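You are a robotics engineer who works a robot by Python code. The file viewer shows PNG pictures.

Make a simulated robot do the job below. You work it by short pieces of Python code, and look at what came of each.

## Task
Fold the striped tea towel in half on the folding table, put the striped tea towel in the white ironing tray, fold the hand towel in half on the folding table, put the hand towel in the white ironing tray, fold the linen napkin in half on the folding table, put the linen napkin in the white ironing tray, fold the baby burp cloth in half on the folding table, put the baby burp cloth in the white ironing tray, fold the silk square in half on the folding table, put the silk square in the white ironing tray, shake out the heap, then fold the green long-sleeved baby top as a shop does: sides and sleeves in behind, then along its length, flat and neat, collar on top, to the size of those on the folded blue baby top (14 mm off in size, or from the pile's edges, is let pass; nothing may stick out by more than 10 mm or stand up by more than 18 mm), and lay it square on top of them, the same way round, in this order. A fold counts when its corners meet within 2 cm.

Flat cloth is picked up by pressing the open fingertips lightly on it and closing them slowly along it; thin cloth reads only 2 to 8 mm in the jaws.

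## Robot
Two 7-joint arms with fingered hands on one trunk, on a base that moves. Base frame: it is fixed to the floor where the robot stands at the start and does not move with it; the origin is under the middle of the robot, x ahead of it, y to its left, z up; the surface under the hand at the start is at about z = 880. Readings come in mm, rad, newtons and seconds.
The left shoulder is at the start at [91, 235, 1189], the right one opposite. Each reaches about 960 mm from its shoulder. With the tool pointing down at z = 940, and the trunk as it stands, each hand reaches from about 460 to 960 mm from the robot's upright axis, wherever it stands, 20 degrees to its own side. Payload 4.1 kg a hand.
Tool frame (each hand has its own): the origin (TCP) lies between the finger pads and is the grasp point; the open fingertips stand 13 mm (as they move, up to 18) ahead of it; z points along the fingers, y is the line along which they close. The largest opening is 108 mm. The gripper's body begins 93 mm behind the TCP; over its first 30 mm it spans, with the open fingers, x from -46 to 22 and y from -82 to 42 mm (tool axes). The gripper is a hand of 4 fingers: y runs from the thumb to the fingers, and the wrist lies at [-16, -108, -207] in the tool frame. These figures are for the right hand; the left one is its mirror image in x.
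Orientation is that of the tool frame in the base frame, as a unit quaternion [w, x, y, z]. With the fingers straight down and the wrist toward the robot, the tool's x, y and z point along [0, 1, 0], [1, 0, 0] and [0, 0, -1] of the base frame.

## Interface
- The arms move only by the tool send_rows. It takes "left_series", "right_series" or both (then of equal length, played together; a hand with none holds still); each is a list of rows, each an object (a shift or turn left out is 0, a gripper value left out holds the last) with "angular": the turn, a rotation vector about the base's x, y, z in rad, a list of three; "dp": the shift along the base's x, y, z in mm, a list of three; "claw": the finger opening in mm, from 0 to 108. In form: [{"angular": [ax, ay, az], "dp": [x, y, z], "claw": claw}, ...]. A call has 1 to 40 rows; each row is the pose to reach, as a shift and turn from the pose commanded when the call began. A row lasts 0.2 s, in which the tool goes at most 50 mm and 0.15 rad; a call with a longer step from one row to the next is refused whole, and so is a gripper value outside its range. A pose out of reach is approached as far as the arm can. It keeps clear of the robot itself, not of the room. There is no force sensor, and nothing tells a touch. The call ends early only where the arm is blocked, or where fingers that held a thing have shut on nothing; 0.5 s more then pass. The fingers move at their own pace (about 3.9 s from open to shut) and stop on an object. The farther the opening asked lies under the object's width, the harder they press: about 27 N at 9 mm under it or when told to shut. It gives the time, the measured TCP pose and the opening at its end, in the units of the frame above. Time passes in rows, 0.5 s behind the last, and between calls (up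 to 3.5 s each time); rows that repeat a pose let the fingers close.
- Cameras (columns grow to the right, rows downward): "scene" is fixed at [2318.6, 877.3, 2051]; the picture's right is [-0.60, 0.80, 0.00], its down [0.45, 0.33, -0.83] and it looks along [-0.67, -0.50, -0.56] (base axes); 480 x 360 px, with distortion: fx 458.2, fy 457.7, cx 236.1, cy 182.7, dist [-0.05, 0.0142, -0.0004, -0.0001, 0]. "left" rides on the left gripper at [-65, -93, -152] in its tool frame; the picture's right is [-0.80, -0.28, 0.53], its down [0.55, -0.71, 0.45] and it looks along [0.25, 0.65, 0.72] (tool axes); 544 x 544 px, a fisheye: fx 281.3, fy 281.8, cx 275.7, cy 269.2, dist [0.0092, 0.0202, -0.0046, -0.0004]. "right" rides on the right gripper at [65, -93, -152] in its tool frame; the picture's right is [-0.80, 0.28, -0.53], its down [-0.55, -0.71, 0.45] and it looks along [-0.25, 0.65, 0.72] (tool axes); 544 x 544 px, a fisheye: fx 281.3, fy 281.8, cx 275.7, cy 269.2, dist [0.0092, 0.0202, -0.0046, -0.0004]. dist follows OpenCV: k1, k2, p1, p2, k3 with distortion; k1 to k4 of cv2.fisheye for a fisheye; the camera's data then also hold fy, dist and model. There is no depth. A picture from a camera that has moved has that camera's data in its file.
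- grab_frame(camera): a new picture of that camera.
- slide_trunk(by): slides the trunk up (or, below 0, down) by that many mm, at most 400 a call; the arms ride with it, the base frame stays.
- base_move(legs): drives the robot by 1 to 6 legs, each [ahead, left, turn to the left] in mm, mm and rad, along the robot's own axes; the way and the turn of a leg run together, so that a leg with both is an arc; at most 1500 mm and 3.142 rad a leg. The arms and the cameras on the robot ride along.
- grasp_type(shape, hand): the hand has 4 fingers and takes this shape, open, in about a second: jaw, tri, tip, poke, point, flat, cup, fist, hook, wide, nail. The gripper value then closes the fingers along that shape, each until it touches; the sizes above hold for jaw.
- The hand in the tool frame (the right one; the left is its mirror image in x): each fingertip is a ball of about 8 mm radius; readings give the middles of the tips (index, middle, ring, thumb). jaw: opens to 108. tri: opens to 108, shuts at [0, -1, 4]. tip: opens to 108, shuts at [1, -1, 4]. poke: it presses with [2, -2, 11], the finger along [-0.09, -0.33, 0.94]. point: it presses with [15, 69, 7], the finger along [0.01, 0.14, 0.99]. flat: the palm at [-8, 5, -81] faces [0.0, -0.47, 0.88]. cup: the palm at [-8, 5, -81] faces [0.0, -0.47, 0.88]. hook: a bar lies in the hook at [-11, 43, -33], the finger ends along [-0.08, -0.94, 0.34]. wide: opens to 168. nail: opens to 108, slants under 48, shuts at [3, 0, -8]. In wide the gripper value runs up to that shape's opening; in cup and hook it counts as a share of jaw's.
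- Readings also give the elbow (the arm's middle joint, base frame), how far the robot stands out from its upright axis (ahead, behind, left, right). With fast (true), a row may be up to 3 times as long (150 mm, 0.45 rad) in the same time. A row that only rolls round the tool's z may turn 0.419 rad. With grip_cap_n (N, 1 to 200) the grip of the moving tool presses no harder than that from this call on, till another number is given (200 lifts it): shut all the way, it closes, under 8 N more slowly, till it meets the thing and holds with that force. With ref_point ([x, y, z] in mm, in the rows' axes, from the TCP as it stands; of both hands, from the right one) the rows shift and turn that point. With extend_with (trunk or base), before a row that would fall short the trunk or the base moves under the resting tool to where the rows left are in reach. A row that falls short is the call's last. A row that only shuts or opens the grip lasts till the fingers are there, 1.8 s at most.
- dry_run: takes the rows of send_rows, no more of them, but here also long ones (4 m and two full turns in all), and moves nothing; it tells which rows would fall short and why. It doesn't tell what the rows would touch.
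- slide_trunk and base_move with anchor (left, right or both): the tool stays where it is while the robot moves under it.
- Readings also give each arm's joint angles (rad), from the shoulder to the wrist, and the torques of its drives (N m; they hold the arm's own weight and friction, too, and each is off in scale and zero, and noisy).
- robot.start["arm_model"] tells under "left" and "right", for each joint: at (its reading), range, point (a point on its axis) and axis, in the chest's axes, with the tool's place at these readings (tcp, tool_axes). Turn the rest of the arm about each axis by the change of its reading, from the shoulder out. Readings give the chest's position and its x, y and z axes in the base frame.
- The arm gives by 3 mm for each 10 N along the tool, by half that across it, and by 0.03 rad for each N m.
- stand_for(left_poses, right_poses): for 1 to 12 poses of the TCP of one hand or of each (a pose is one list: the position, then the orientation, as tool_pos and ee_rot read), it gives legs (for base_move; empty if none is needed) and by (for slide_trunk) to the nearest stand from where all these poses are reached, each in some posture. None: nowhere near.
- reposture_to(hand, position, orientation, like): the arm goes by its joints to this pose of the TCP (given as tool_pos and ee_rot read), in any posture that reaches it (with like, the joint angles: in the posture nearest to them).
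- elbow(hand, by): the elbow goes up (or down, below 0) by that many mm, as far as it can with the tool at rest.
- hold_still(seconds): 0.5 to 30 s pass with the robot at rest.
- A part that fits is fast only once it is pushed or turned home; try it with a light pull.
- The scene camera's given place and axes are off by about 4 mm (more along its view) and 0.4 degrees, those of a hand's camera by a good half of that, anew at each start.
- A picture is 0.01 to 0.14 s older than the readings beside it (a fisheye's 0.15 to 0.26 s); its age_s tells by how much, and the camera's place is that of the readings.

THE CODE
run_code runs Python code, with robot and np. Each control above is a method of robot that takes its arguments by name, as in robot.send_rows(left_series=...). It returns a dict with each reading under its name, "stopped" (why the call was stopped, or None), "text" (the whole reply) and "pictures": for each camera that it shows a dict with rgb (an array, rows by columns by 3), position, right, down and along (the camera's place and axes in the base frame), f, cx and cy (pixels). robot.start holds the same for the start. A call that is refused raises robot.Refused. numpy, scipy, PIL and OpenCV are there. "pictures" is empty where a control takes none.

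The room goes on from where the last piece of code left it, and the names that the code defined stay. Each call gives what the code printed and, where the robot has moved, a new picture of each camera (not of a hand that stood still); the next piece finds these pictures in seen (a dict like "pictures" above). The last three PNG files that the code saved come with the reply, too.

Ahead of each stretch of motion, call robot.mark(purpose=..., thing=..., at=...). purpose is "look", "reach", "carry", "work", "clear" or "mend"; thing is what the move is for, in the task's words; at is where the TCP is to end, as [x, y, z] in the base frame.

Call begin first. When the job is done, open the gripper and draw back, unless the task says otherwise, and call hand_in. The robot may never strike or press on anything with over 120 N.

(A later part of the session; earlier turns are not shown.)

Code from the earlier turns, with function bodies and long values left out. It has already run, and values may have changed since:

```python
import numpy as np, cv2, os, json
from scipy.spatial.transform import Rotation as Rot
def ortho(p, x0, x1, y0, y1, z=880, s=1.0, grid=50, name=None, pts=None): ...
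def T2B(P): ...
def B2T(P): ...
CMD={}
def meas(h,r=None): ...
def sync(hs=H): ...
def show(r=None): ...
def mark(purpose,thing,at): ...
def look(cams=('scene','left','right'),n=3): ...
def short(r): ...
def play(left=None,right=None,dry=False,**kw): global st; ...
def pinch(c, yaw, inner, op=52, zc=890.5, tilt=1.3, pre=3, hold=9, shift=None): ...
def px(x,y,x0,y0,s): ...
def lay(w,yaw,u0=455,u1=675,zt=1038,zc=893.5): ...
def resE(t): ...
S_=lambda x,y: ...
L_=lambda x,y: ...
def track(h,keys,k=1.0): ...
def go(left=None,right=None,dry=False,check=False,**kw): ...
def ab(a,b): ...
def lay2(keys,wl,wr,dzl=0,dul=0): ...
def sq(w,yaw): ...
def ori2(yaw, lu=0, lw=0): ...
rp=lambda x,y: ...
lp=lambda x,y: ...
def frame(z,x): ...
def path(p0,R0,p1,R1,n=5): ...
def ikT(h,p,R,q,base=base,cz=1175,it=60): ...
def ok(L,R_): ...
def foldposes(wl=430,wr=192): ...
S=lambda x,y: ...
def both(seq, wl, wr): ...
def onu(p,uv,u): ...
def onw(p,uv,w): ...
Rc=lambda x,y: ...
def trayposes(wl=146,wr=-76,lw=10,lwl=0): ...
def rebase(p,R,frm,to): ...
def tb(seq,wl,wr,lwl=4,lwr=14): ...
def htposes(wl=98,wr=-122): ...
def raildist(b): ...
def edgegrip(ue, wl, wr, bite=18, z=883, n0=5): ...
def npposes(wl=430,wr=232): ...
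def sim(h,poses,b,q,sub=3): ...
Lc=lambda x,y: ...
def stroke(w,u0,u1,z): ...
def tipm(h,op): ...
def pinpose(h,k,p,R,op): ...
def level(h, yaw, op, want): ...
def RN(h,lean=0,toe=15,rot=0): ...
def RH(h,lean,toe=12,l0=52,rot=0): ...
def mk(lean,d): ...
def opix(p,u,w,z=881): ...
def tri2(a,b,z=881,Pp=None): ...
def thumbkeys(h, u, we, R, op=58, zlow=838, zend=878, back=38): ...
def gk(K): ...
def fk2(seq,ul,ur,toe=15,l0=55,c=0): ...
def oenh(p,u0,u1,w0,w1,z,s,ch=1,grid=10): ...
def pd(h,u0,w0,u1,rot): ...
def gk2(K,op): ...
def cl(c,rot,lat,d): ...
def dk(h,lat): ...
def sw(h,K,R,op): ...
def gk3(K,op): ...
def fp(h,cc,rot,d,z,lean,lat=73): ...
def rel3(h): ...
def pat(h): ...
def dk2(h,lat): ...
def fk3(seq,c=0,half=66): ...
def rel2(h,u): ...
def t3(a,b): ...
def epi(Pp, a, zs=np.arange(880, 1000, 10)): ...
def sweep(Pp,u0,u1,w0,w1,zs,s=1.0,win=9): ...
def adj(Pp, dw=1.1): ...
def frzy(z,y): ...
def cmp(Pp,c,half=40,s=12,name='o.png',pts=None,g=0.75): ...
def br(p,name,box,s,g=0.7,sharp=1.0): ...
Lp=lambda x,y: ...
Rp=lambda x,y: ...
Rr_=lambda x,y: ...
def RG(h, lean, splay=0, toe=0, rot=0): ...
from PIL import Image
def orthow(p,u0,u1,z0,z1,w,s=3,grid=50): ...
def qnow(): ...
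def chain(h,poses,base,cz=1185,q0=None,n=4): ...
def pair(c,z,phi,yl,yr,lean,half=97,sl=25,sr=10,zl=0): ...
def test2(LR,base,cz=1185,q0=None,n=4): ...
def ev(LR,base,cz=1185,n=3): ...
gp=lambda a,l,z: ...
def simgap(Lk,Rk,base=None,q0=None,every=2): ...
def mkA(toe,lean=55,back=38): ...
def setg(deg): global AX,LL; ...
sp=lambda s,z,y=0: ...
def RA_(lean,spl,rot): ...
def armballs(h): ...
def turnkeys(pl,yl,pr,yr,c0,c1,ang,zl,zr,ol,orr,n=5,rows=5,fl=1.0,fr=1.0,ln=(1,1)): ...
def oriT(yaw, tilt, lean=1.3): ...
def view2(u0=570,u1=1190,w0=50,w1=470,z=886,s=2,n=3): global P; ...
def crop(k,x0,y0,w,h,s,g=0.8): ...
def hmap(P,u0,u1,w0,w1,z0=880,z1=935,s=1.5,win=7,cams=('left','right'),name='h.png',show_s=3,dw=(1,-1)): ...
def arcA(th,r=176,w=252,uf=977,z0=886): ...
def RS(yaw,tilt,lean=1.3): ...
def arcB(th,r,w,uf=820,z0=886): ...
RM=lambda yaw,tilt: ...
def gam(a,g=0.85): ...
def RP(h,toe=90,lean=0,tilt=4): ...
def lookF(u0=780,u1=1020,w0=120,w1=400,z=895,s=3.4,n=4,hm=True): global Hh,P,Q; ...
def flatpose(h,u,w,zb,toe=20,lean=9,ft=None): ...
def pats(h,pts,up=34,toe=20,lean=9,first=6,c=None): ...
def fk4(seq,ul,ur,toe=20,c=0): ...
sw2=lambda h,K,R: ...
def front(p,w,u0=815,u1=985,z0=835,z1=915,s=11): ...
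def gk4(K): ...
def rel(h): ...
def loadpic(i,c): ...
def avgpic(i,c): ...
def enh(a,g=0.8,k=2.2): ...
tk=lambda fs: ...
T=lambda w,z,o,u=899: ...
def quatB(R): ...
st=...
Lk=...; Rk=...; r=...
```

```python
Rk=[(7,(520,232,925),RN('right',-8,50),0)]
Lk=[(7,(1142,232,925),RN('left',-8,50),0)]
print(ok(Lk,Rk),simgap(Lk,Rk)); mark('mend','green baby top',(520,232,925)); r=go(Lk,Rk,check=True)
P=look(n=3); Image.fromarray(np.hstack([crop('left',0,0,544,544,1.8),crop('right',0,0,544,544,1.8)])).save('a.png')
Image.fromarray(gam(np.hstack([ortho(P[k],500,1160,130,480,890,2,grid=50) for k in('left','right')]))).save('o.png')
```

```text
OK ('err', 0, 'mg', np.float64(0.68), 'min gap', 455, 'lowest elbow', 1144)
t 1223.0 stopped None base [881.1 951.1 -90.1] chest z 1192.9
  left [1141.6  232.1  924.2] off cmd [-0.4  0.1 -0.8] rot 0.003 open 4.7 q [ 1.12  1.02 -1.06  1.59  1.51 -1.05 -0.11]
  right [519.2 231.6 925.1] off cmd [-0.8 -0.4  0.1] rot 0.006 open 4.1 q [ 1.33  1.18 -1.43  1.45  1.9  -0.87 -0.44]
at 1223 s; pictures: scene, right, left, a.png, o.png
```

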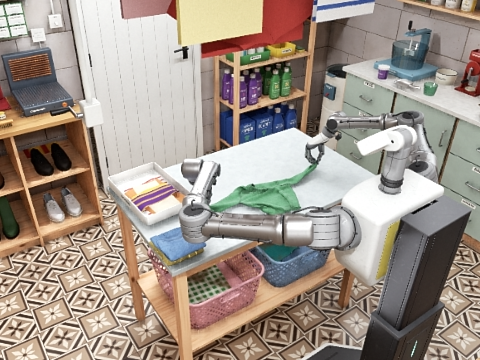

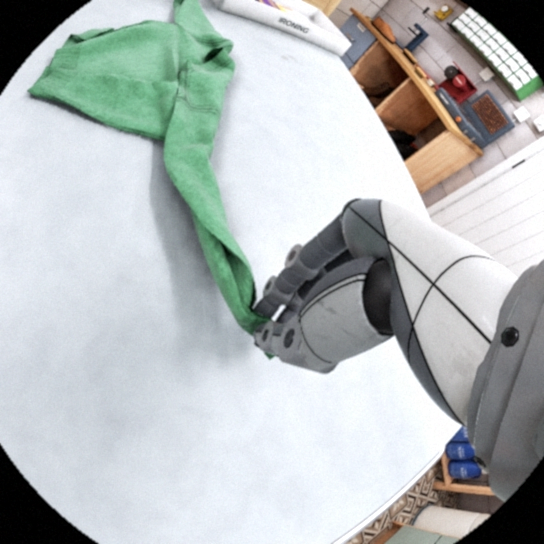

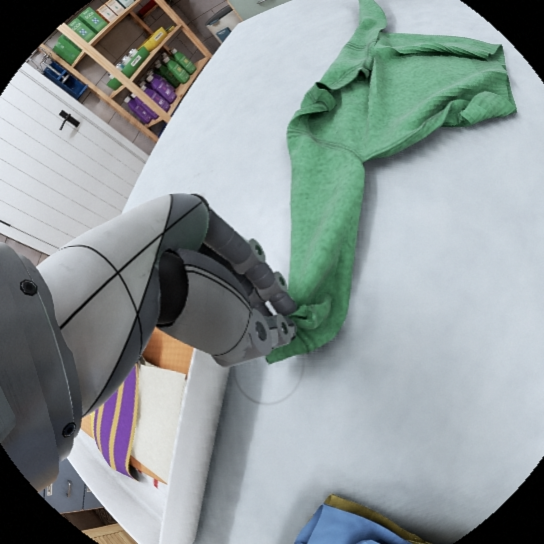

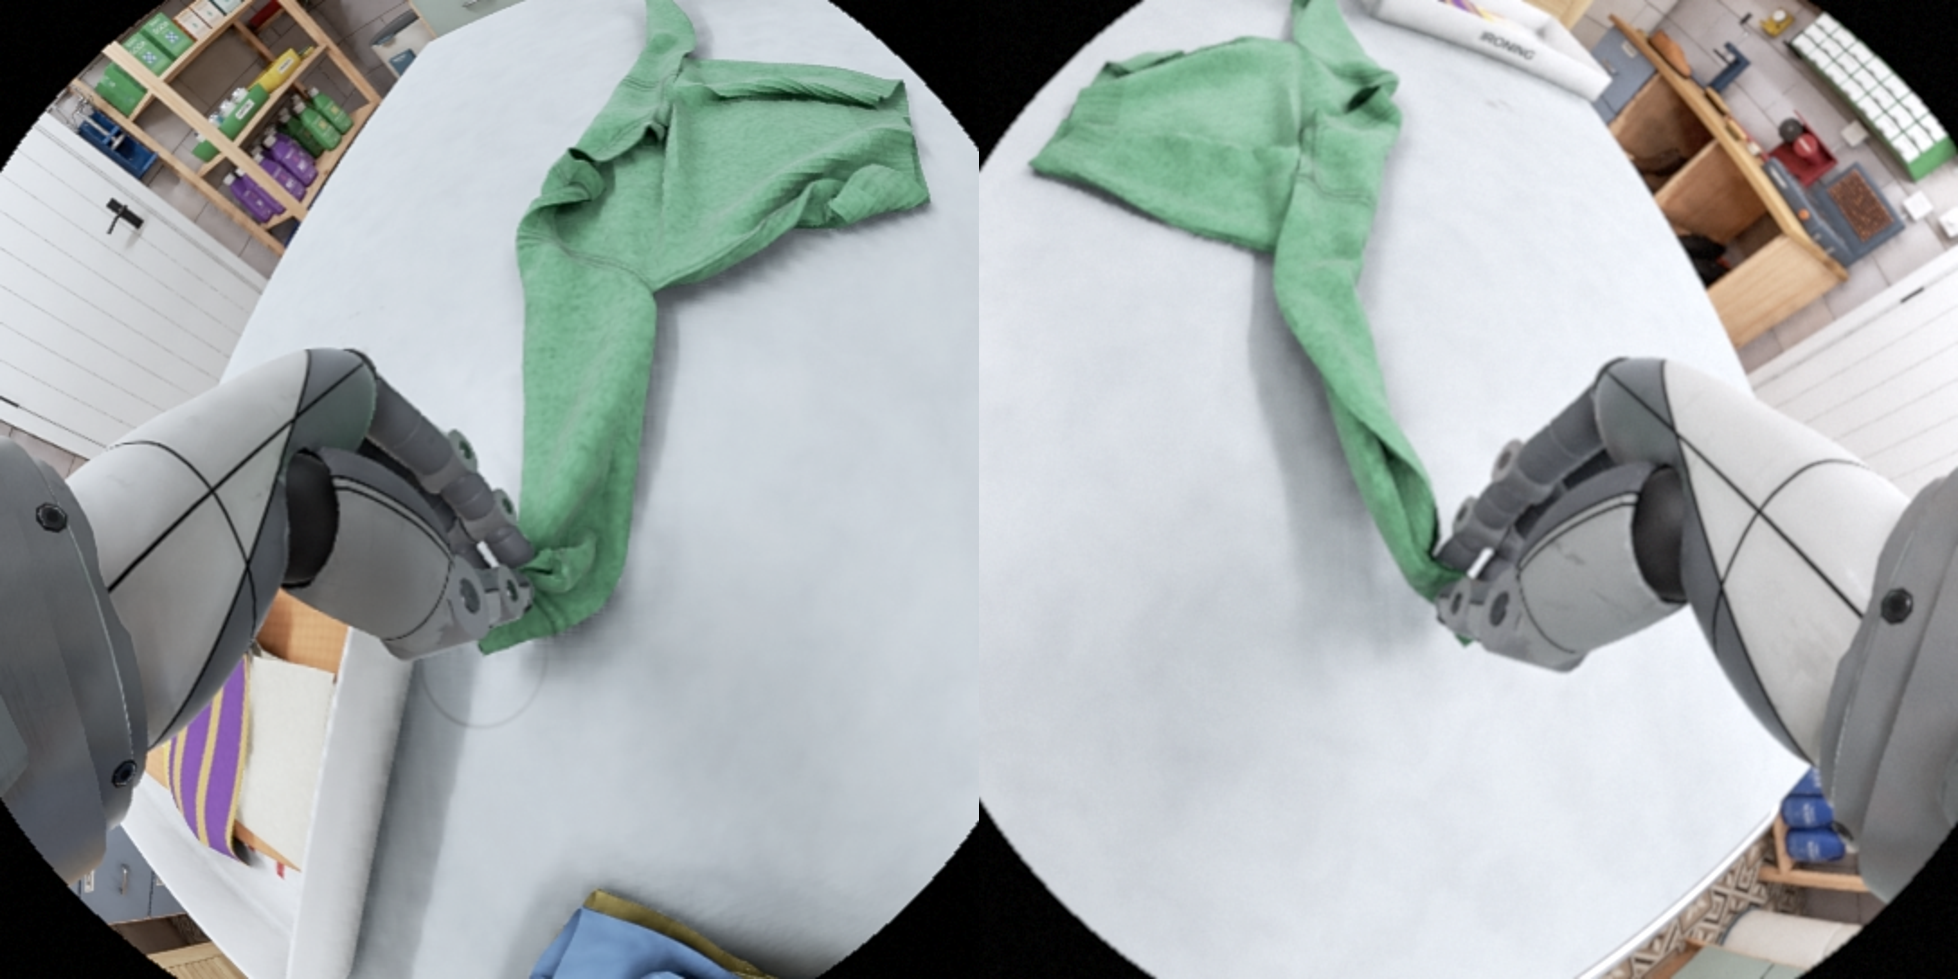

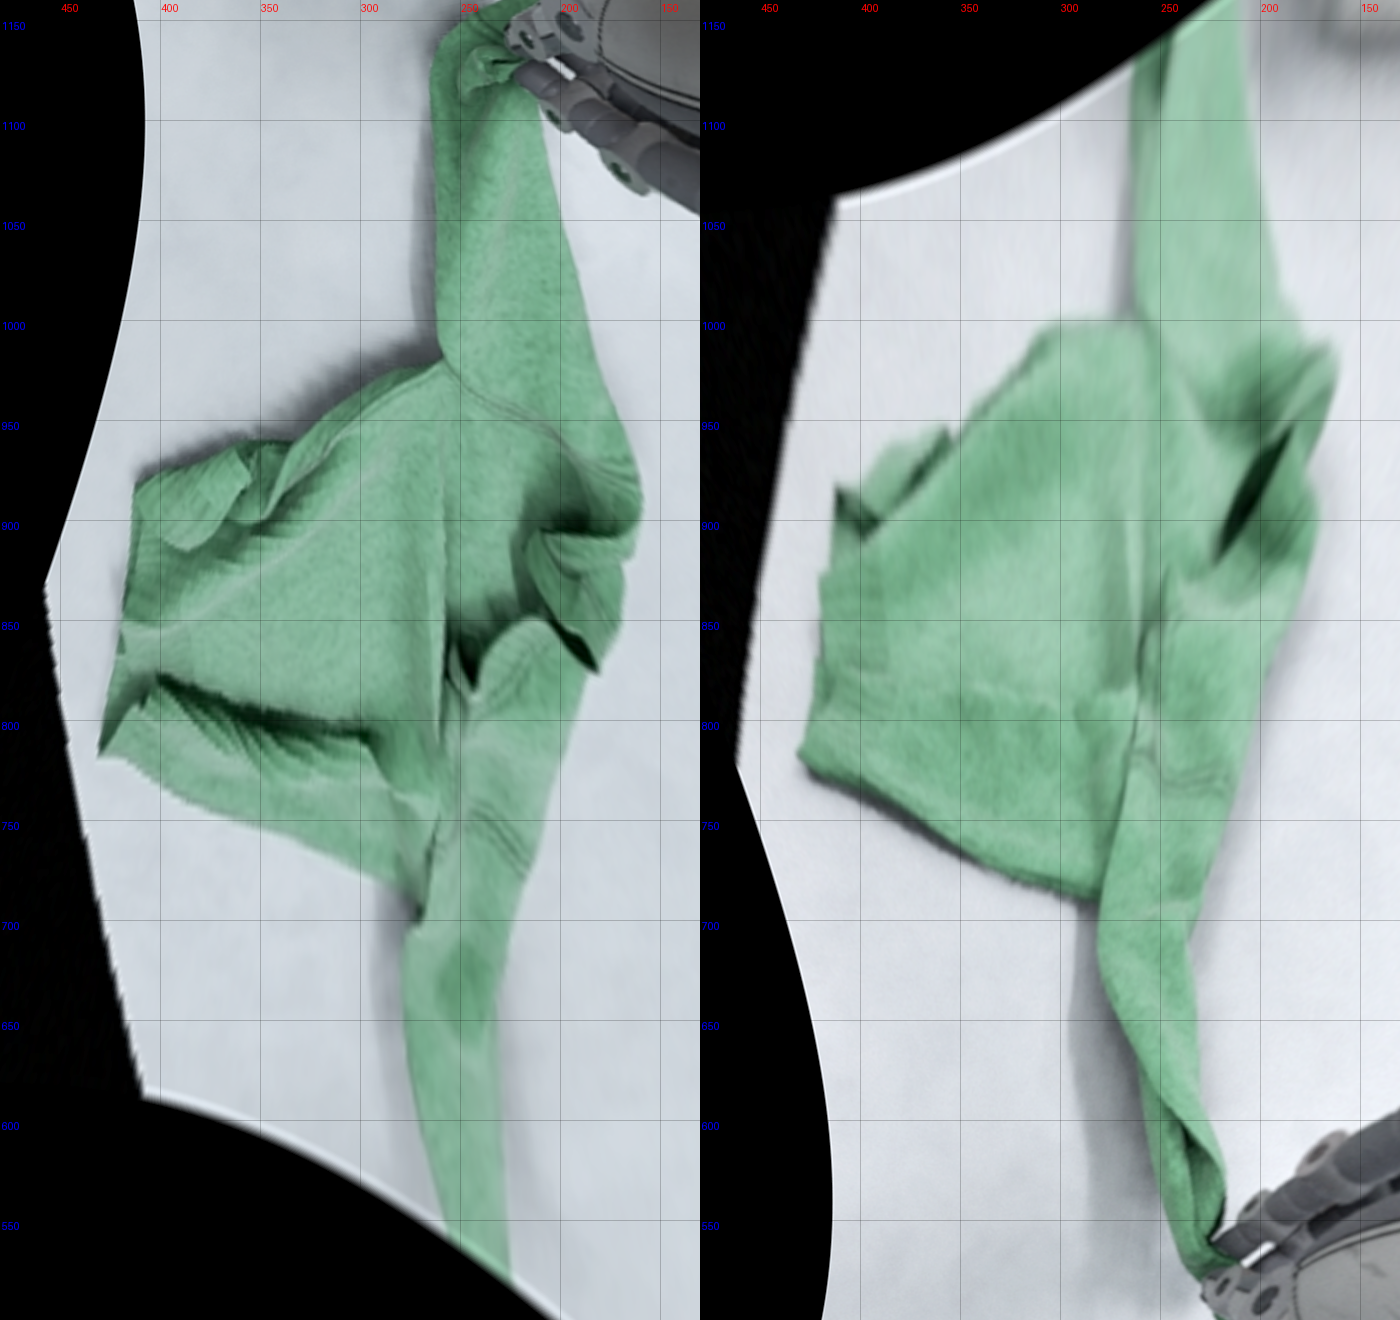

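```python
Lk=[(3,(1136,236,903),RN('left',0,50),0),(7,None,None,46),(3,(1136,238,950),None,50)]
Rk=[(3,(528,236,903),RN('right',0,50),0),(7,None,None,46),(3,(528,238,950),None,40)]
Rl=RP('left',82,lean=-20); op=56
M=lambda u,w,z: pinpose('left',1,(u,w,z),Rl,op)
print((np.array(tipm('left',op))@Rl.T+M(868,382,889.5)).round(0))
Lk+=[(10,M(866,380,935),Rl,op),(4,M(866,380,889.5),None,op),(12,None,None,op),(1,M(867,380,892.5),None,op),(7,M(935,384,893),None,op),(4,M(962,388,890),None,op),(3,M(975,390,889.5),None,op)]
Rk+=[(10,(772,398,935),RP('right',60),8),(4,(772,398,894),None,8),(1,None,None,8),(11,(708,400,893.2),None,8)]
print(ok(Lk,Rk),simgap(Lk,Rk))
mark('mend','green baby top',(708,400,893))
r=go(Lk,Rk,check=True,grip_cap_n=20)
P=look(n=3); Image.fromarray(np.hstack([crop('left',0,0,544,544,1.8),crop('right',0,0,544,544,1.8)])).save('a.png')
Image.fromarray(gam(np.hstack([ortho(P[k],640,1060,130,480,888,2.7,grid=50) for k in('left','right')]))).save('o.png')
```

```text
[[865. 401. 891.]
 [868. 382. 890.]
 [870. 364. 892.]
 [933. 398. 916.]]
OK ('err', 0, 'mg', np.float64(0.31), 'min gap', 6, 'lowest elbow', 1135)
t 1236.5 stopped None base [881.1 951.1 -90.1] chest z 1193.2
  left [1004.8  404.2  906.2] off cmd [-0.8  0.1 -0. ] rot 0.003 open 56.0 q [ 1.18  0.92 -1.19  2.04  1.5  -1.25 -0.07]
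  right [707.4 400.5 894. ] off cmd [-0.6  0.5  0.8] rot 0.005 open 8.0 q [ 1.25  1.26 -1.55  2.19  1.28 -0.55  0.26]
at 1237 s; pictures: scene, right, left, a.png, o.png
```

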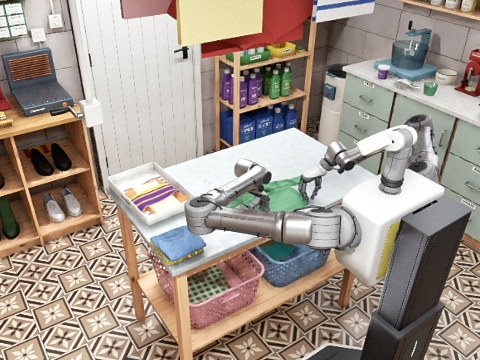

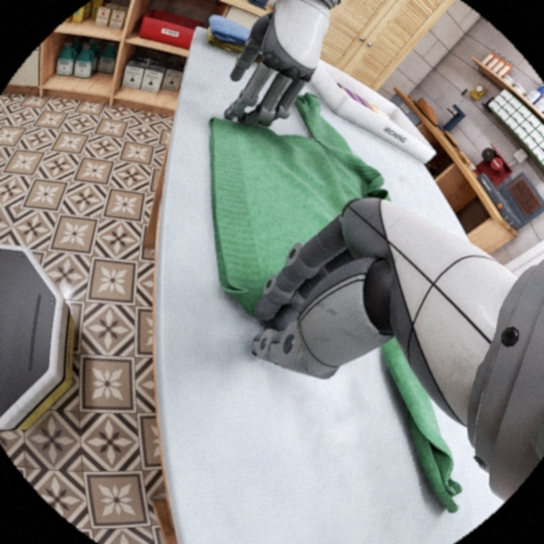

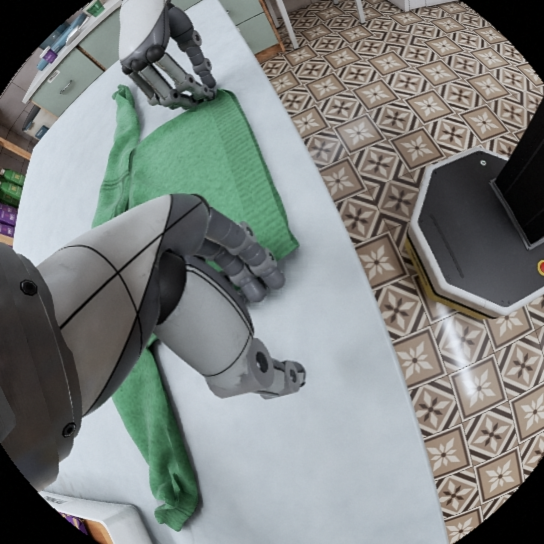

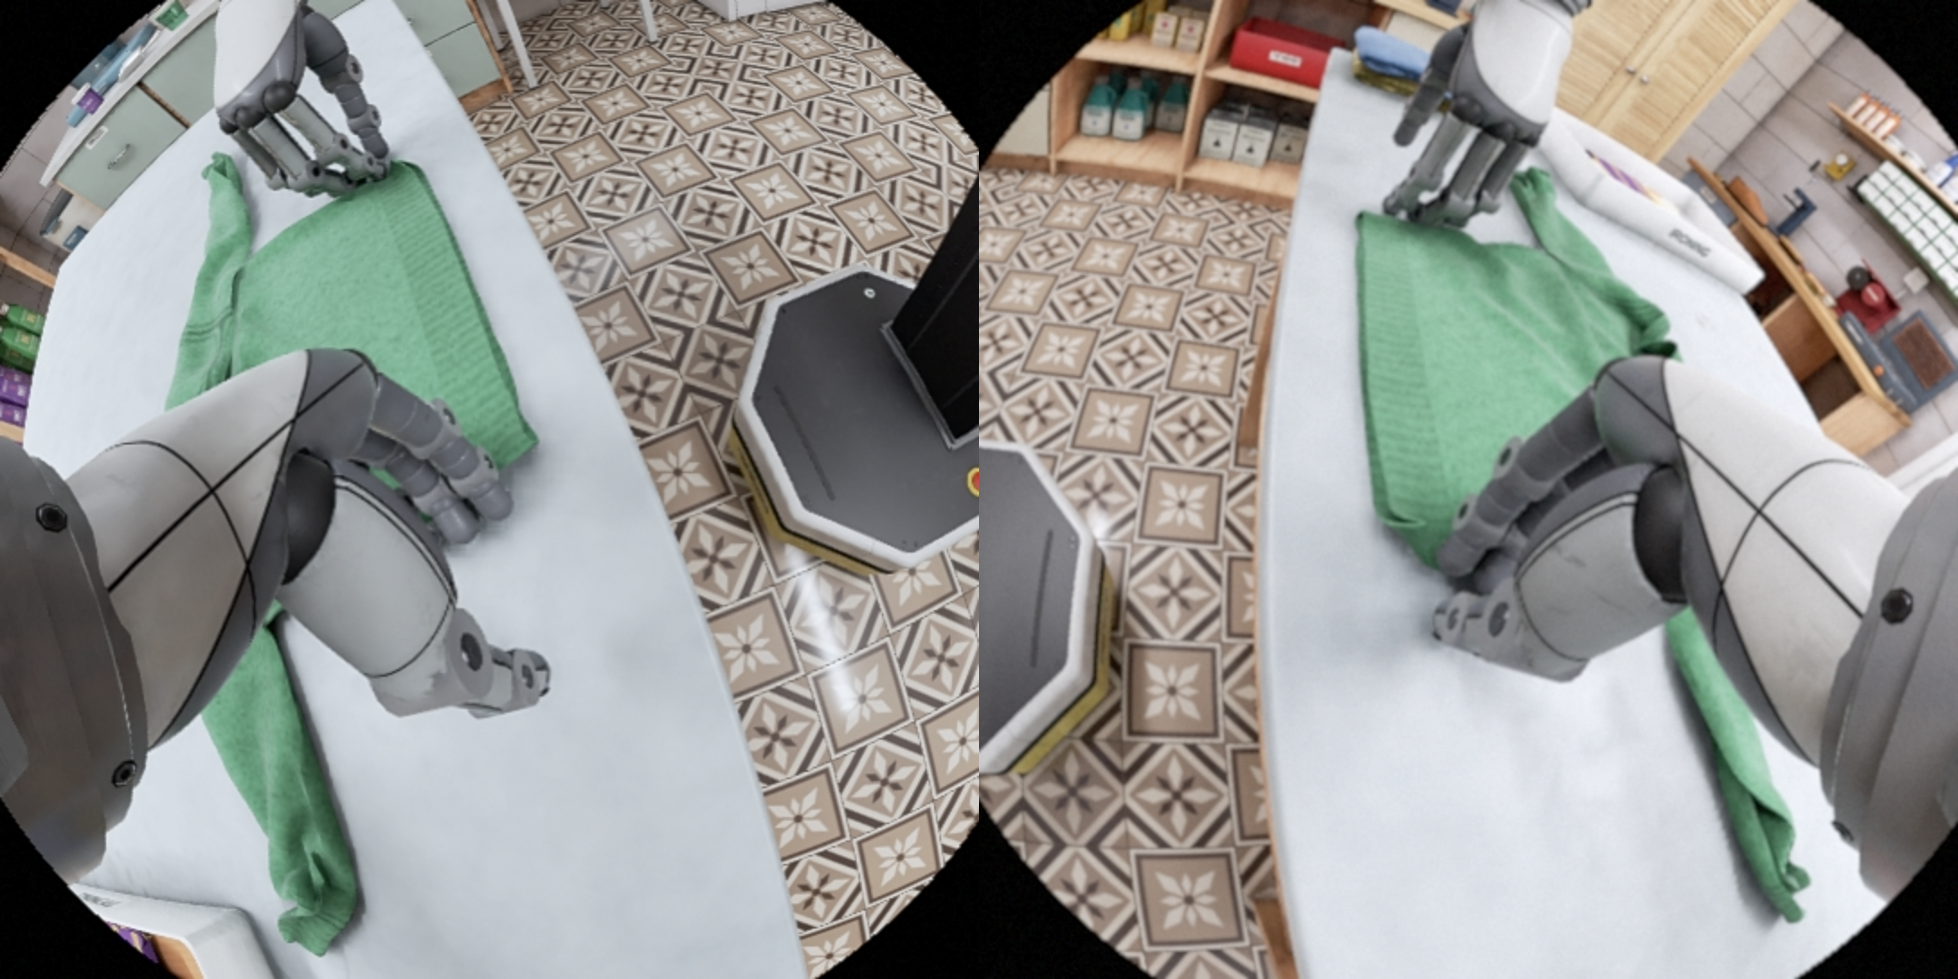

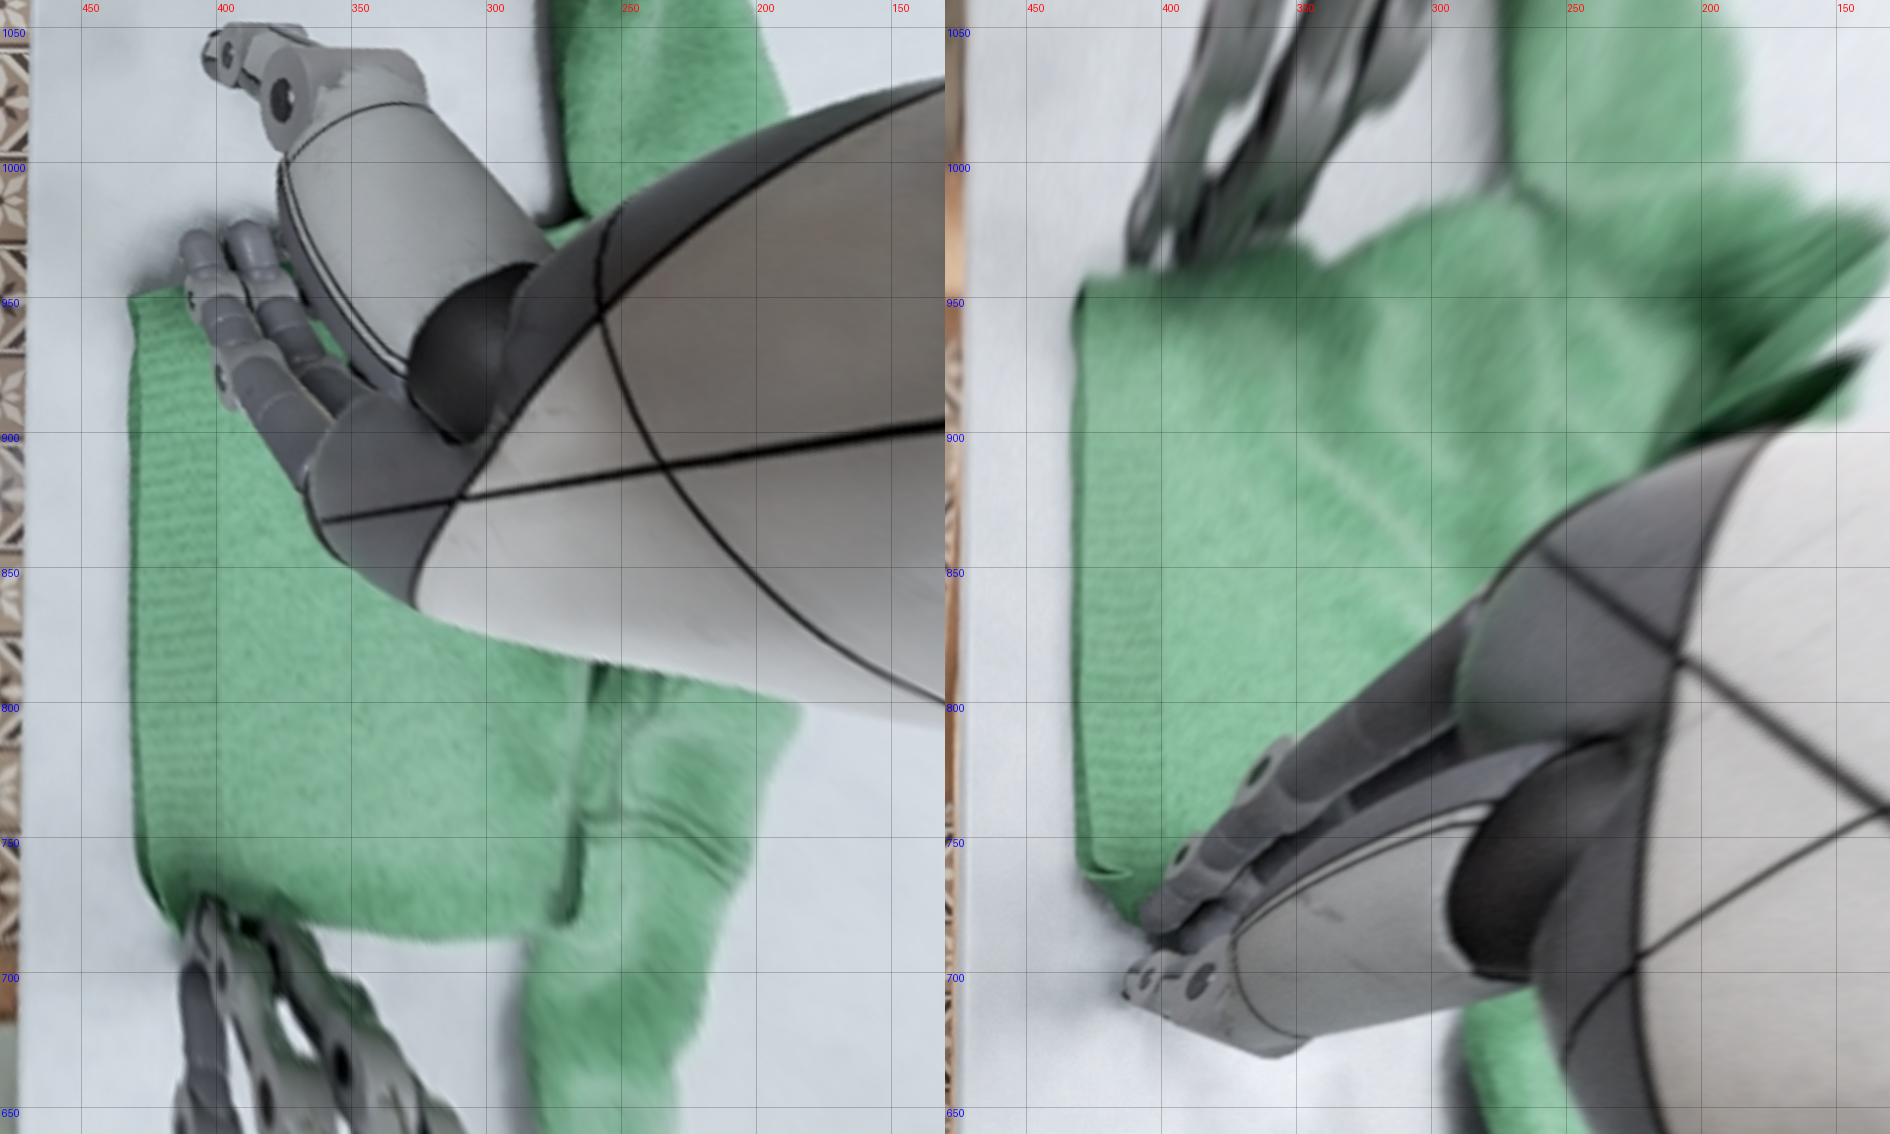

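```python
Lk=[(3,CMD['left'][0]+[0,0,35],None,56),(8,(985,165,990),RN('left',3,55),40)]
Rk=[(3,(706,400,928),None,8),(8,(700,185,990),RN('right',3,55),40)]
print(ok(Lk,Rk),simgap(Lk,Rk))
mark('mend','green baby top',(700,185,990))
r=go(Lk,Rk,check=True)
if r:
    P=look(n=4)
    Image.fromarray(enh(np.hstack([ortho(P[k],690,1010,120,320,900,4.5,grid=20) for k in('left','right')]),0.85,1.5)).save('o.png')
    Hh,Q=hmap(P,690,1010,130,320,z0=880,z1=950,show_s=4)
    Image.fromarray(np.hstack([enh(crop('left',244,80,300,280,3.2),1,1.5),enh(crop('right',0,80,300,280,3.2),1,1.5)])).save('a.png')
```

```text
OK ('err', 0, 'mg', np.float64(0.31), 'min gap', 179, 'lowest elbow', 1163)
t 1239.2 stopped None base [881.1 951.1 -90.1] chest z 1192.7
  left [985.3 164.6 990.1] off cmd [ 0.3 -0.4  0.1] rot 0.003 open 38.6 q [ 1.28  0.75 -1.04  1.39  1.51 -0.99 -0.13]
  right [699.6 185.2 990.1] off cmd [-0.4  0.2  0.1] rot 0.005 open 37.2 q [ 1.45  0.98 -1.39  1.48  1.84 -0.76 -0.26]
at 1239 s; pictures: scene, right, left, o.png, h.png, a.png
```

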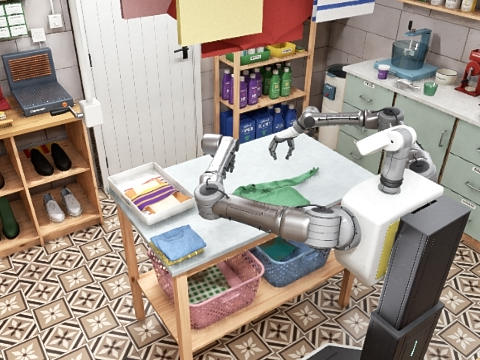

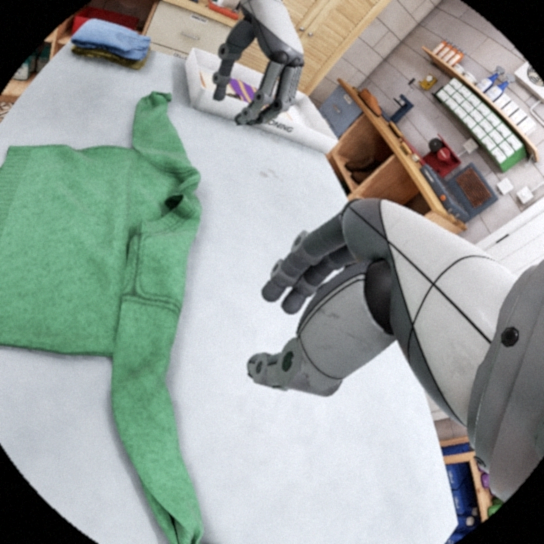

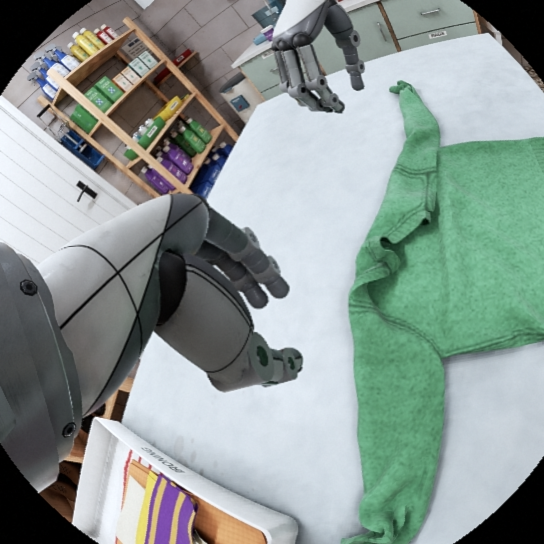

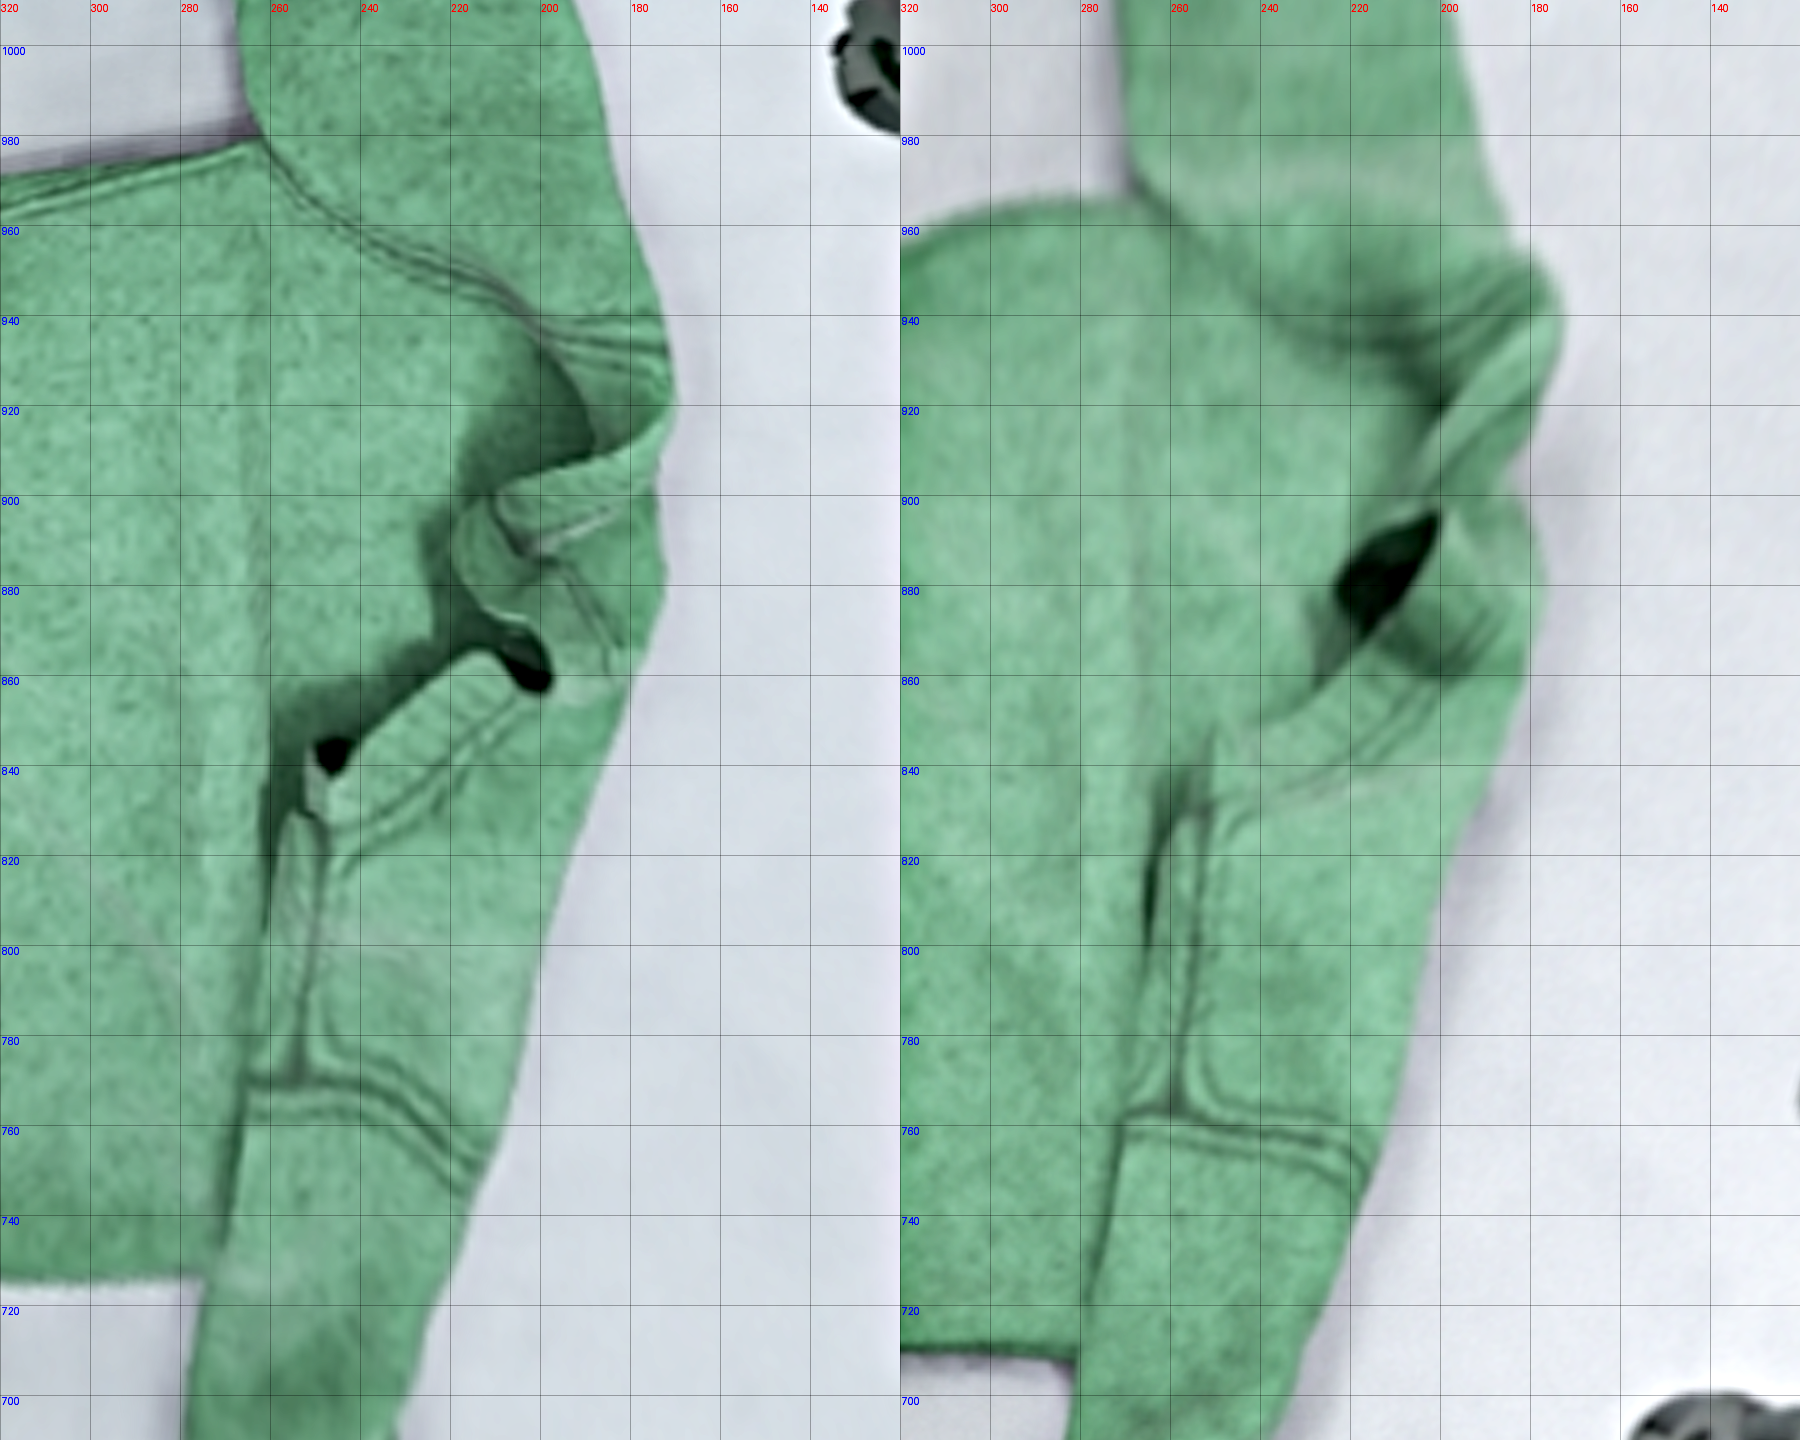

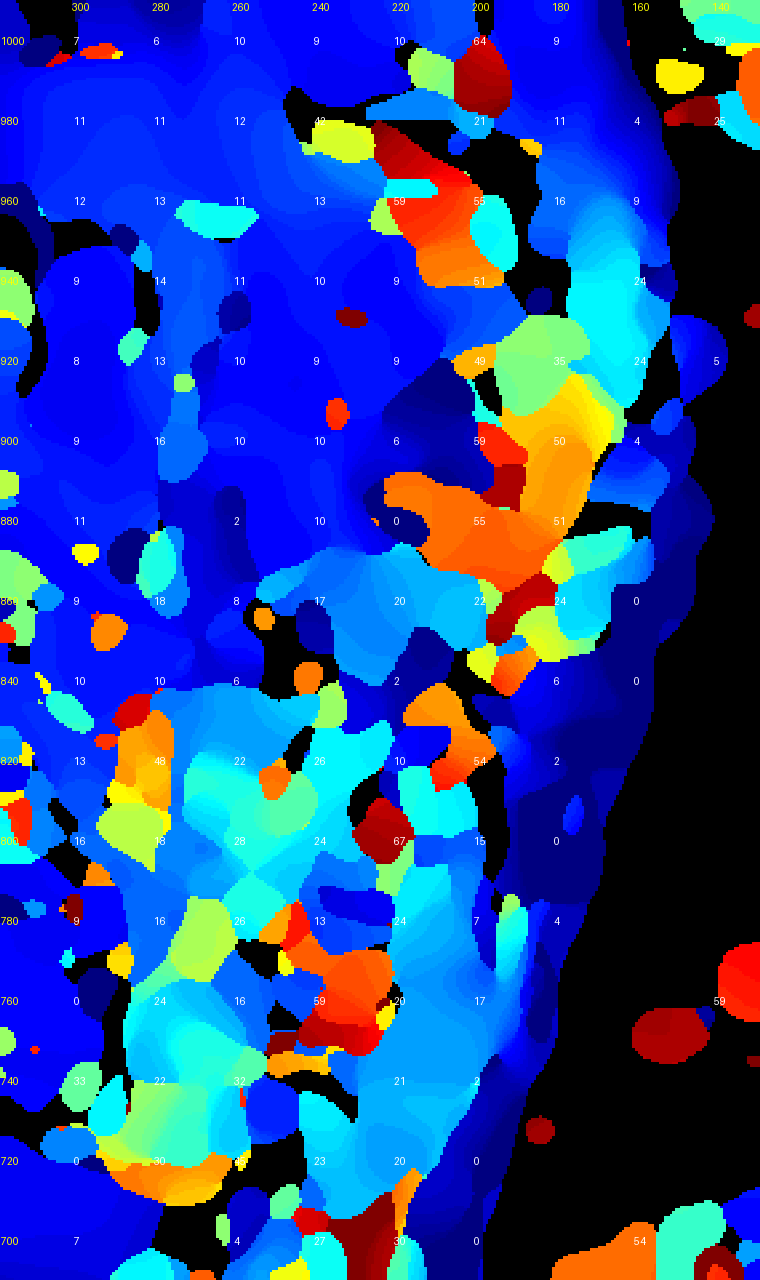

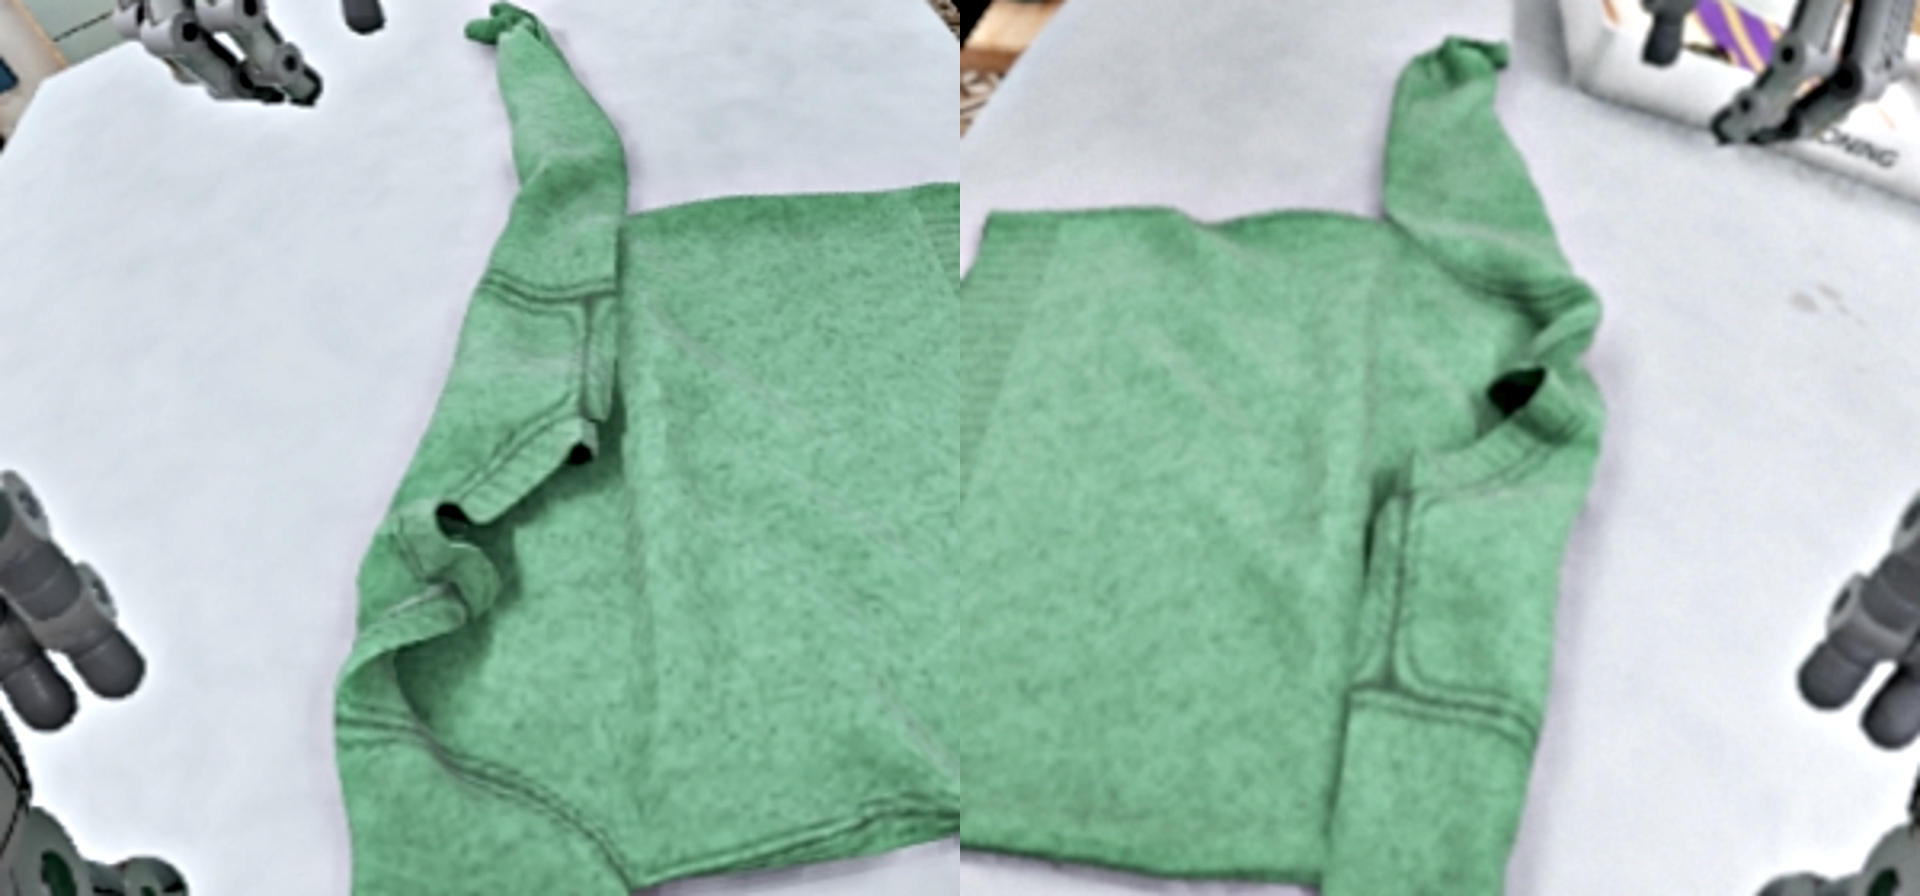

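```python
Rl,Rr=RN('left',2,12),RN('right',2,10)
Lk=[(8,(936,180,945),Rl,48),(4,(936,180,897),None,48),(1,None,None,48),(10,None,None,0),(3,None,None,0)]
Rk=[(8,(763,253,945),Rr,46),(4,(763,253,903.5),None,46),(1,None,None,46),(10,None,None,0),(3,None,None,0)]
print(ok(Lk,Rk),simgap(Lk,Rk))
mark('mend','green baby top',(763,253,903.5))
r=go(Lk,Rk,check=True,grip_cap_n=12)
if r and min(st['left_opening'],st['right_opening'])>1.0:
    Lk=[(4,(942,184,945),None,0),(5,(950,200,1030),RN('left',12,12),0)]
    Rk=[(4,(757,238,955),None,0),(5,(748,205,1030),RN('right',12,12),0)]
    r=go(Lk,Rk,check=True)
P=look(n=2); Image.fromarray(np.hstack([crop('left',0,0,544,544,1.8),crop('right',0,0,544,544,1.8)])).save('a.png')
```

```text
OK ('err', 0, 'mg', np.float64(0.6), 'min gap', 49, 'lowest elbow', 1100)
t 1247.9 stopped None base [881.1 951.1 -90.1] chest z 1197.9
  left [935.4 180.2 896.3] off cmd [-0.6  0.2 -0.7] rot 0.004 open 4.4 q [ 1.14  0.58 -1.18  1.52  0.68 -1.13  1.06]
  right [762.3 253.7 903.9] off cmd [-0.7  0.7  0.4] rot 0.008 open 0.0 q [ 1.31  0.9  -1.57  1.89  0.68 -1.    1.44]
at 1248 s; pictures: scene, right, left, a.png
```

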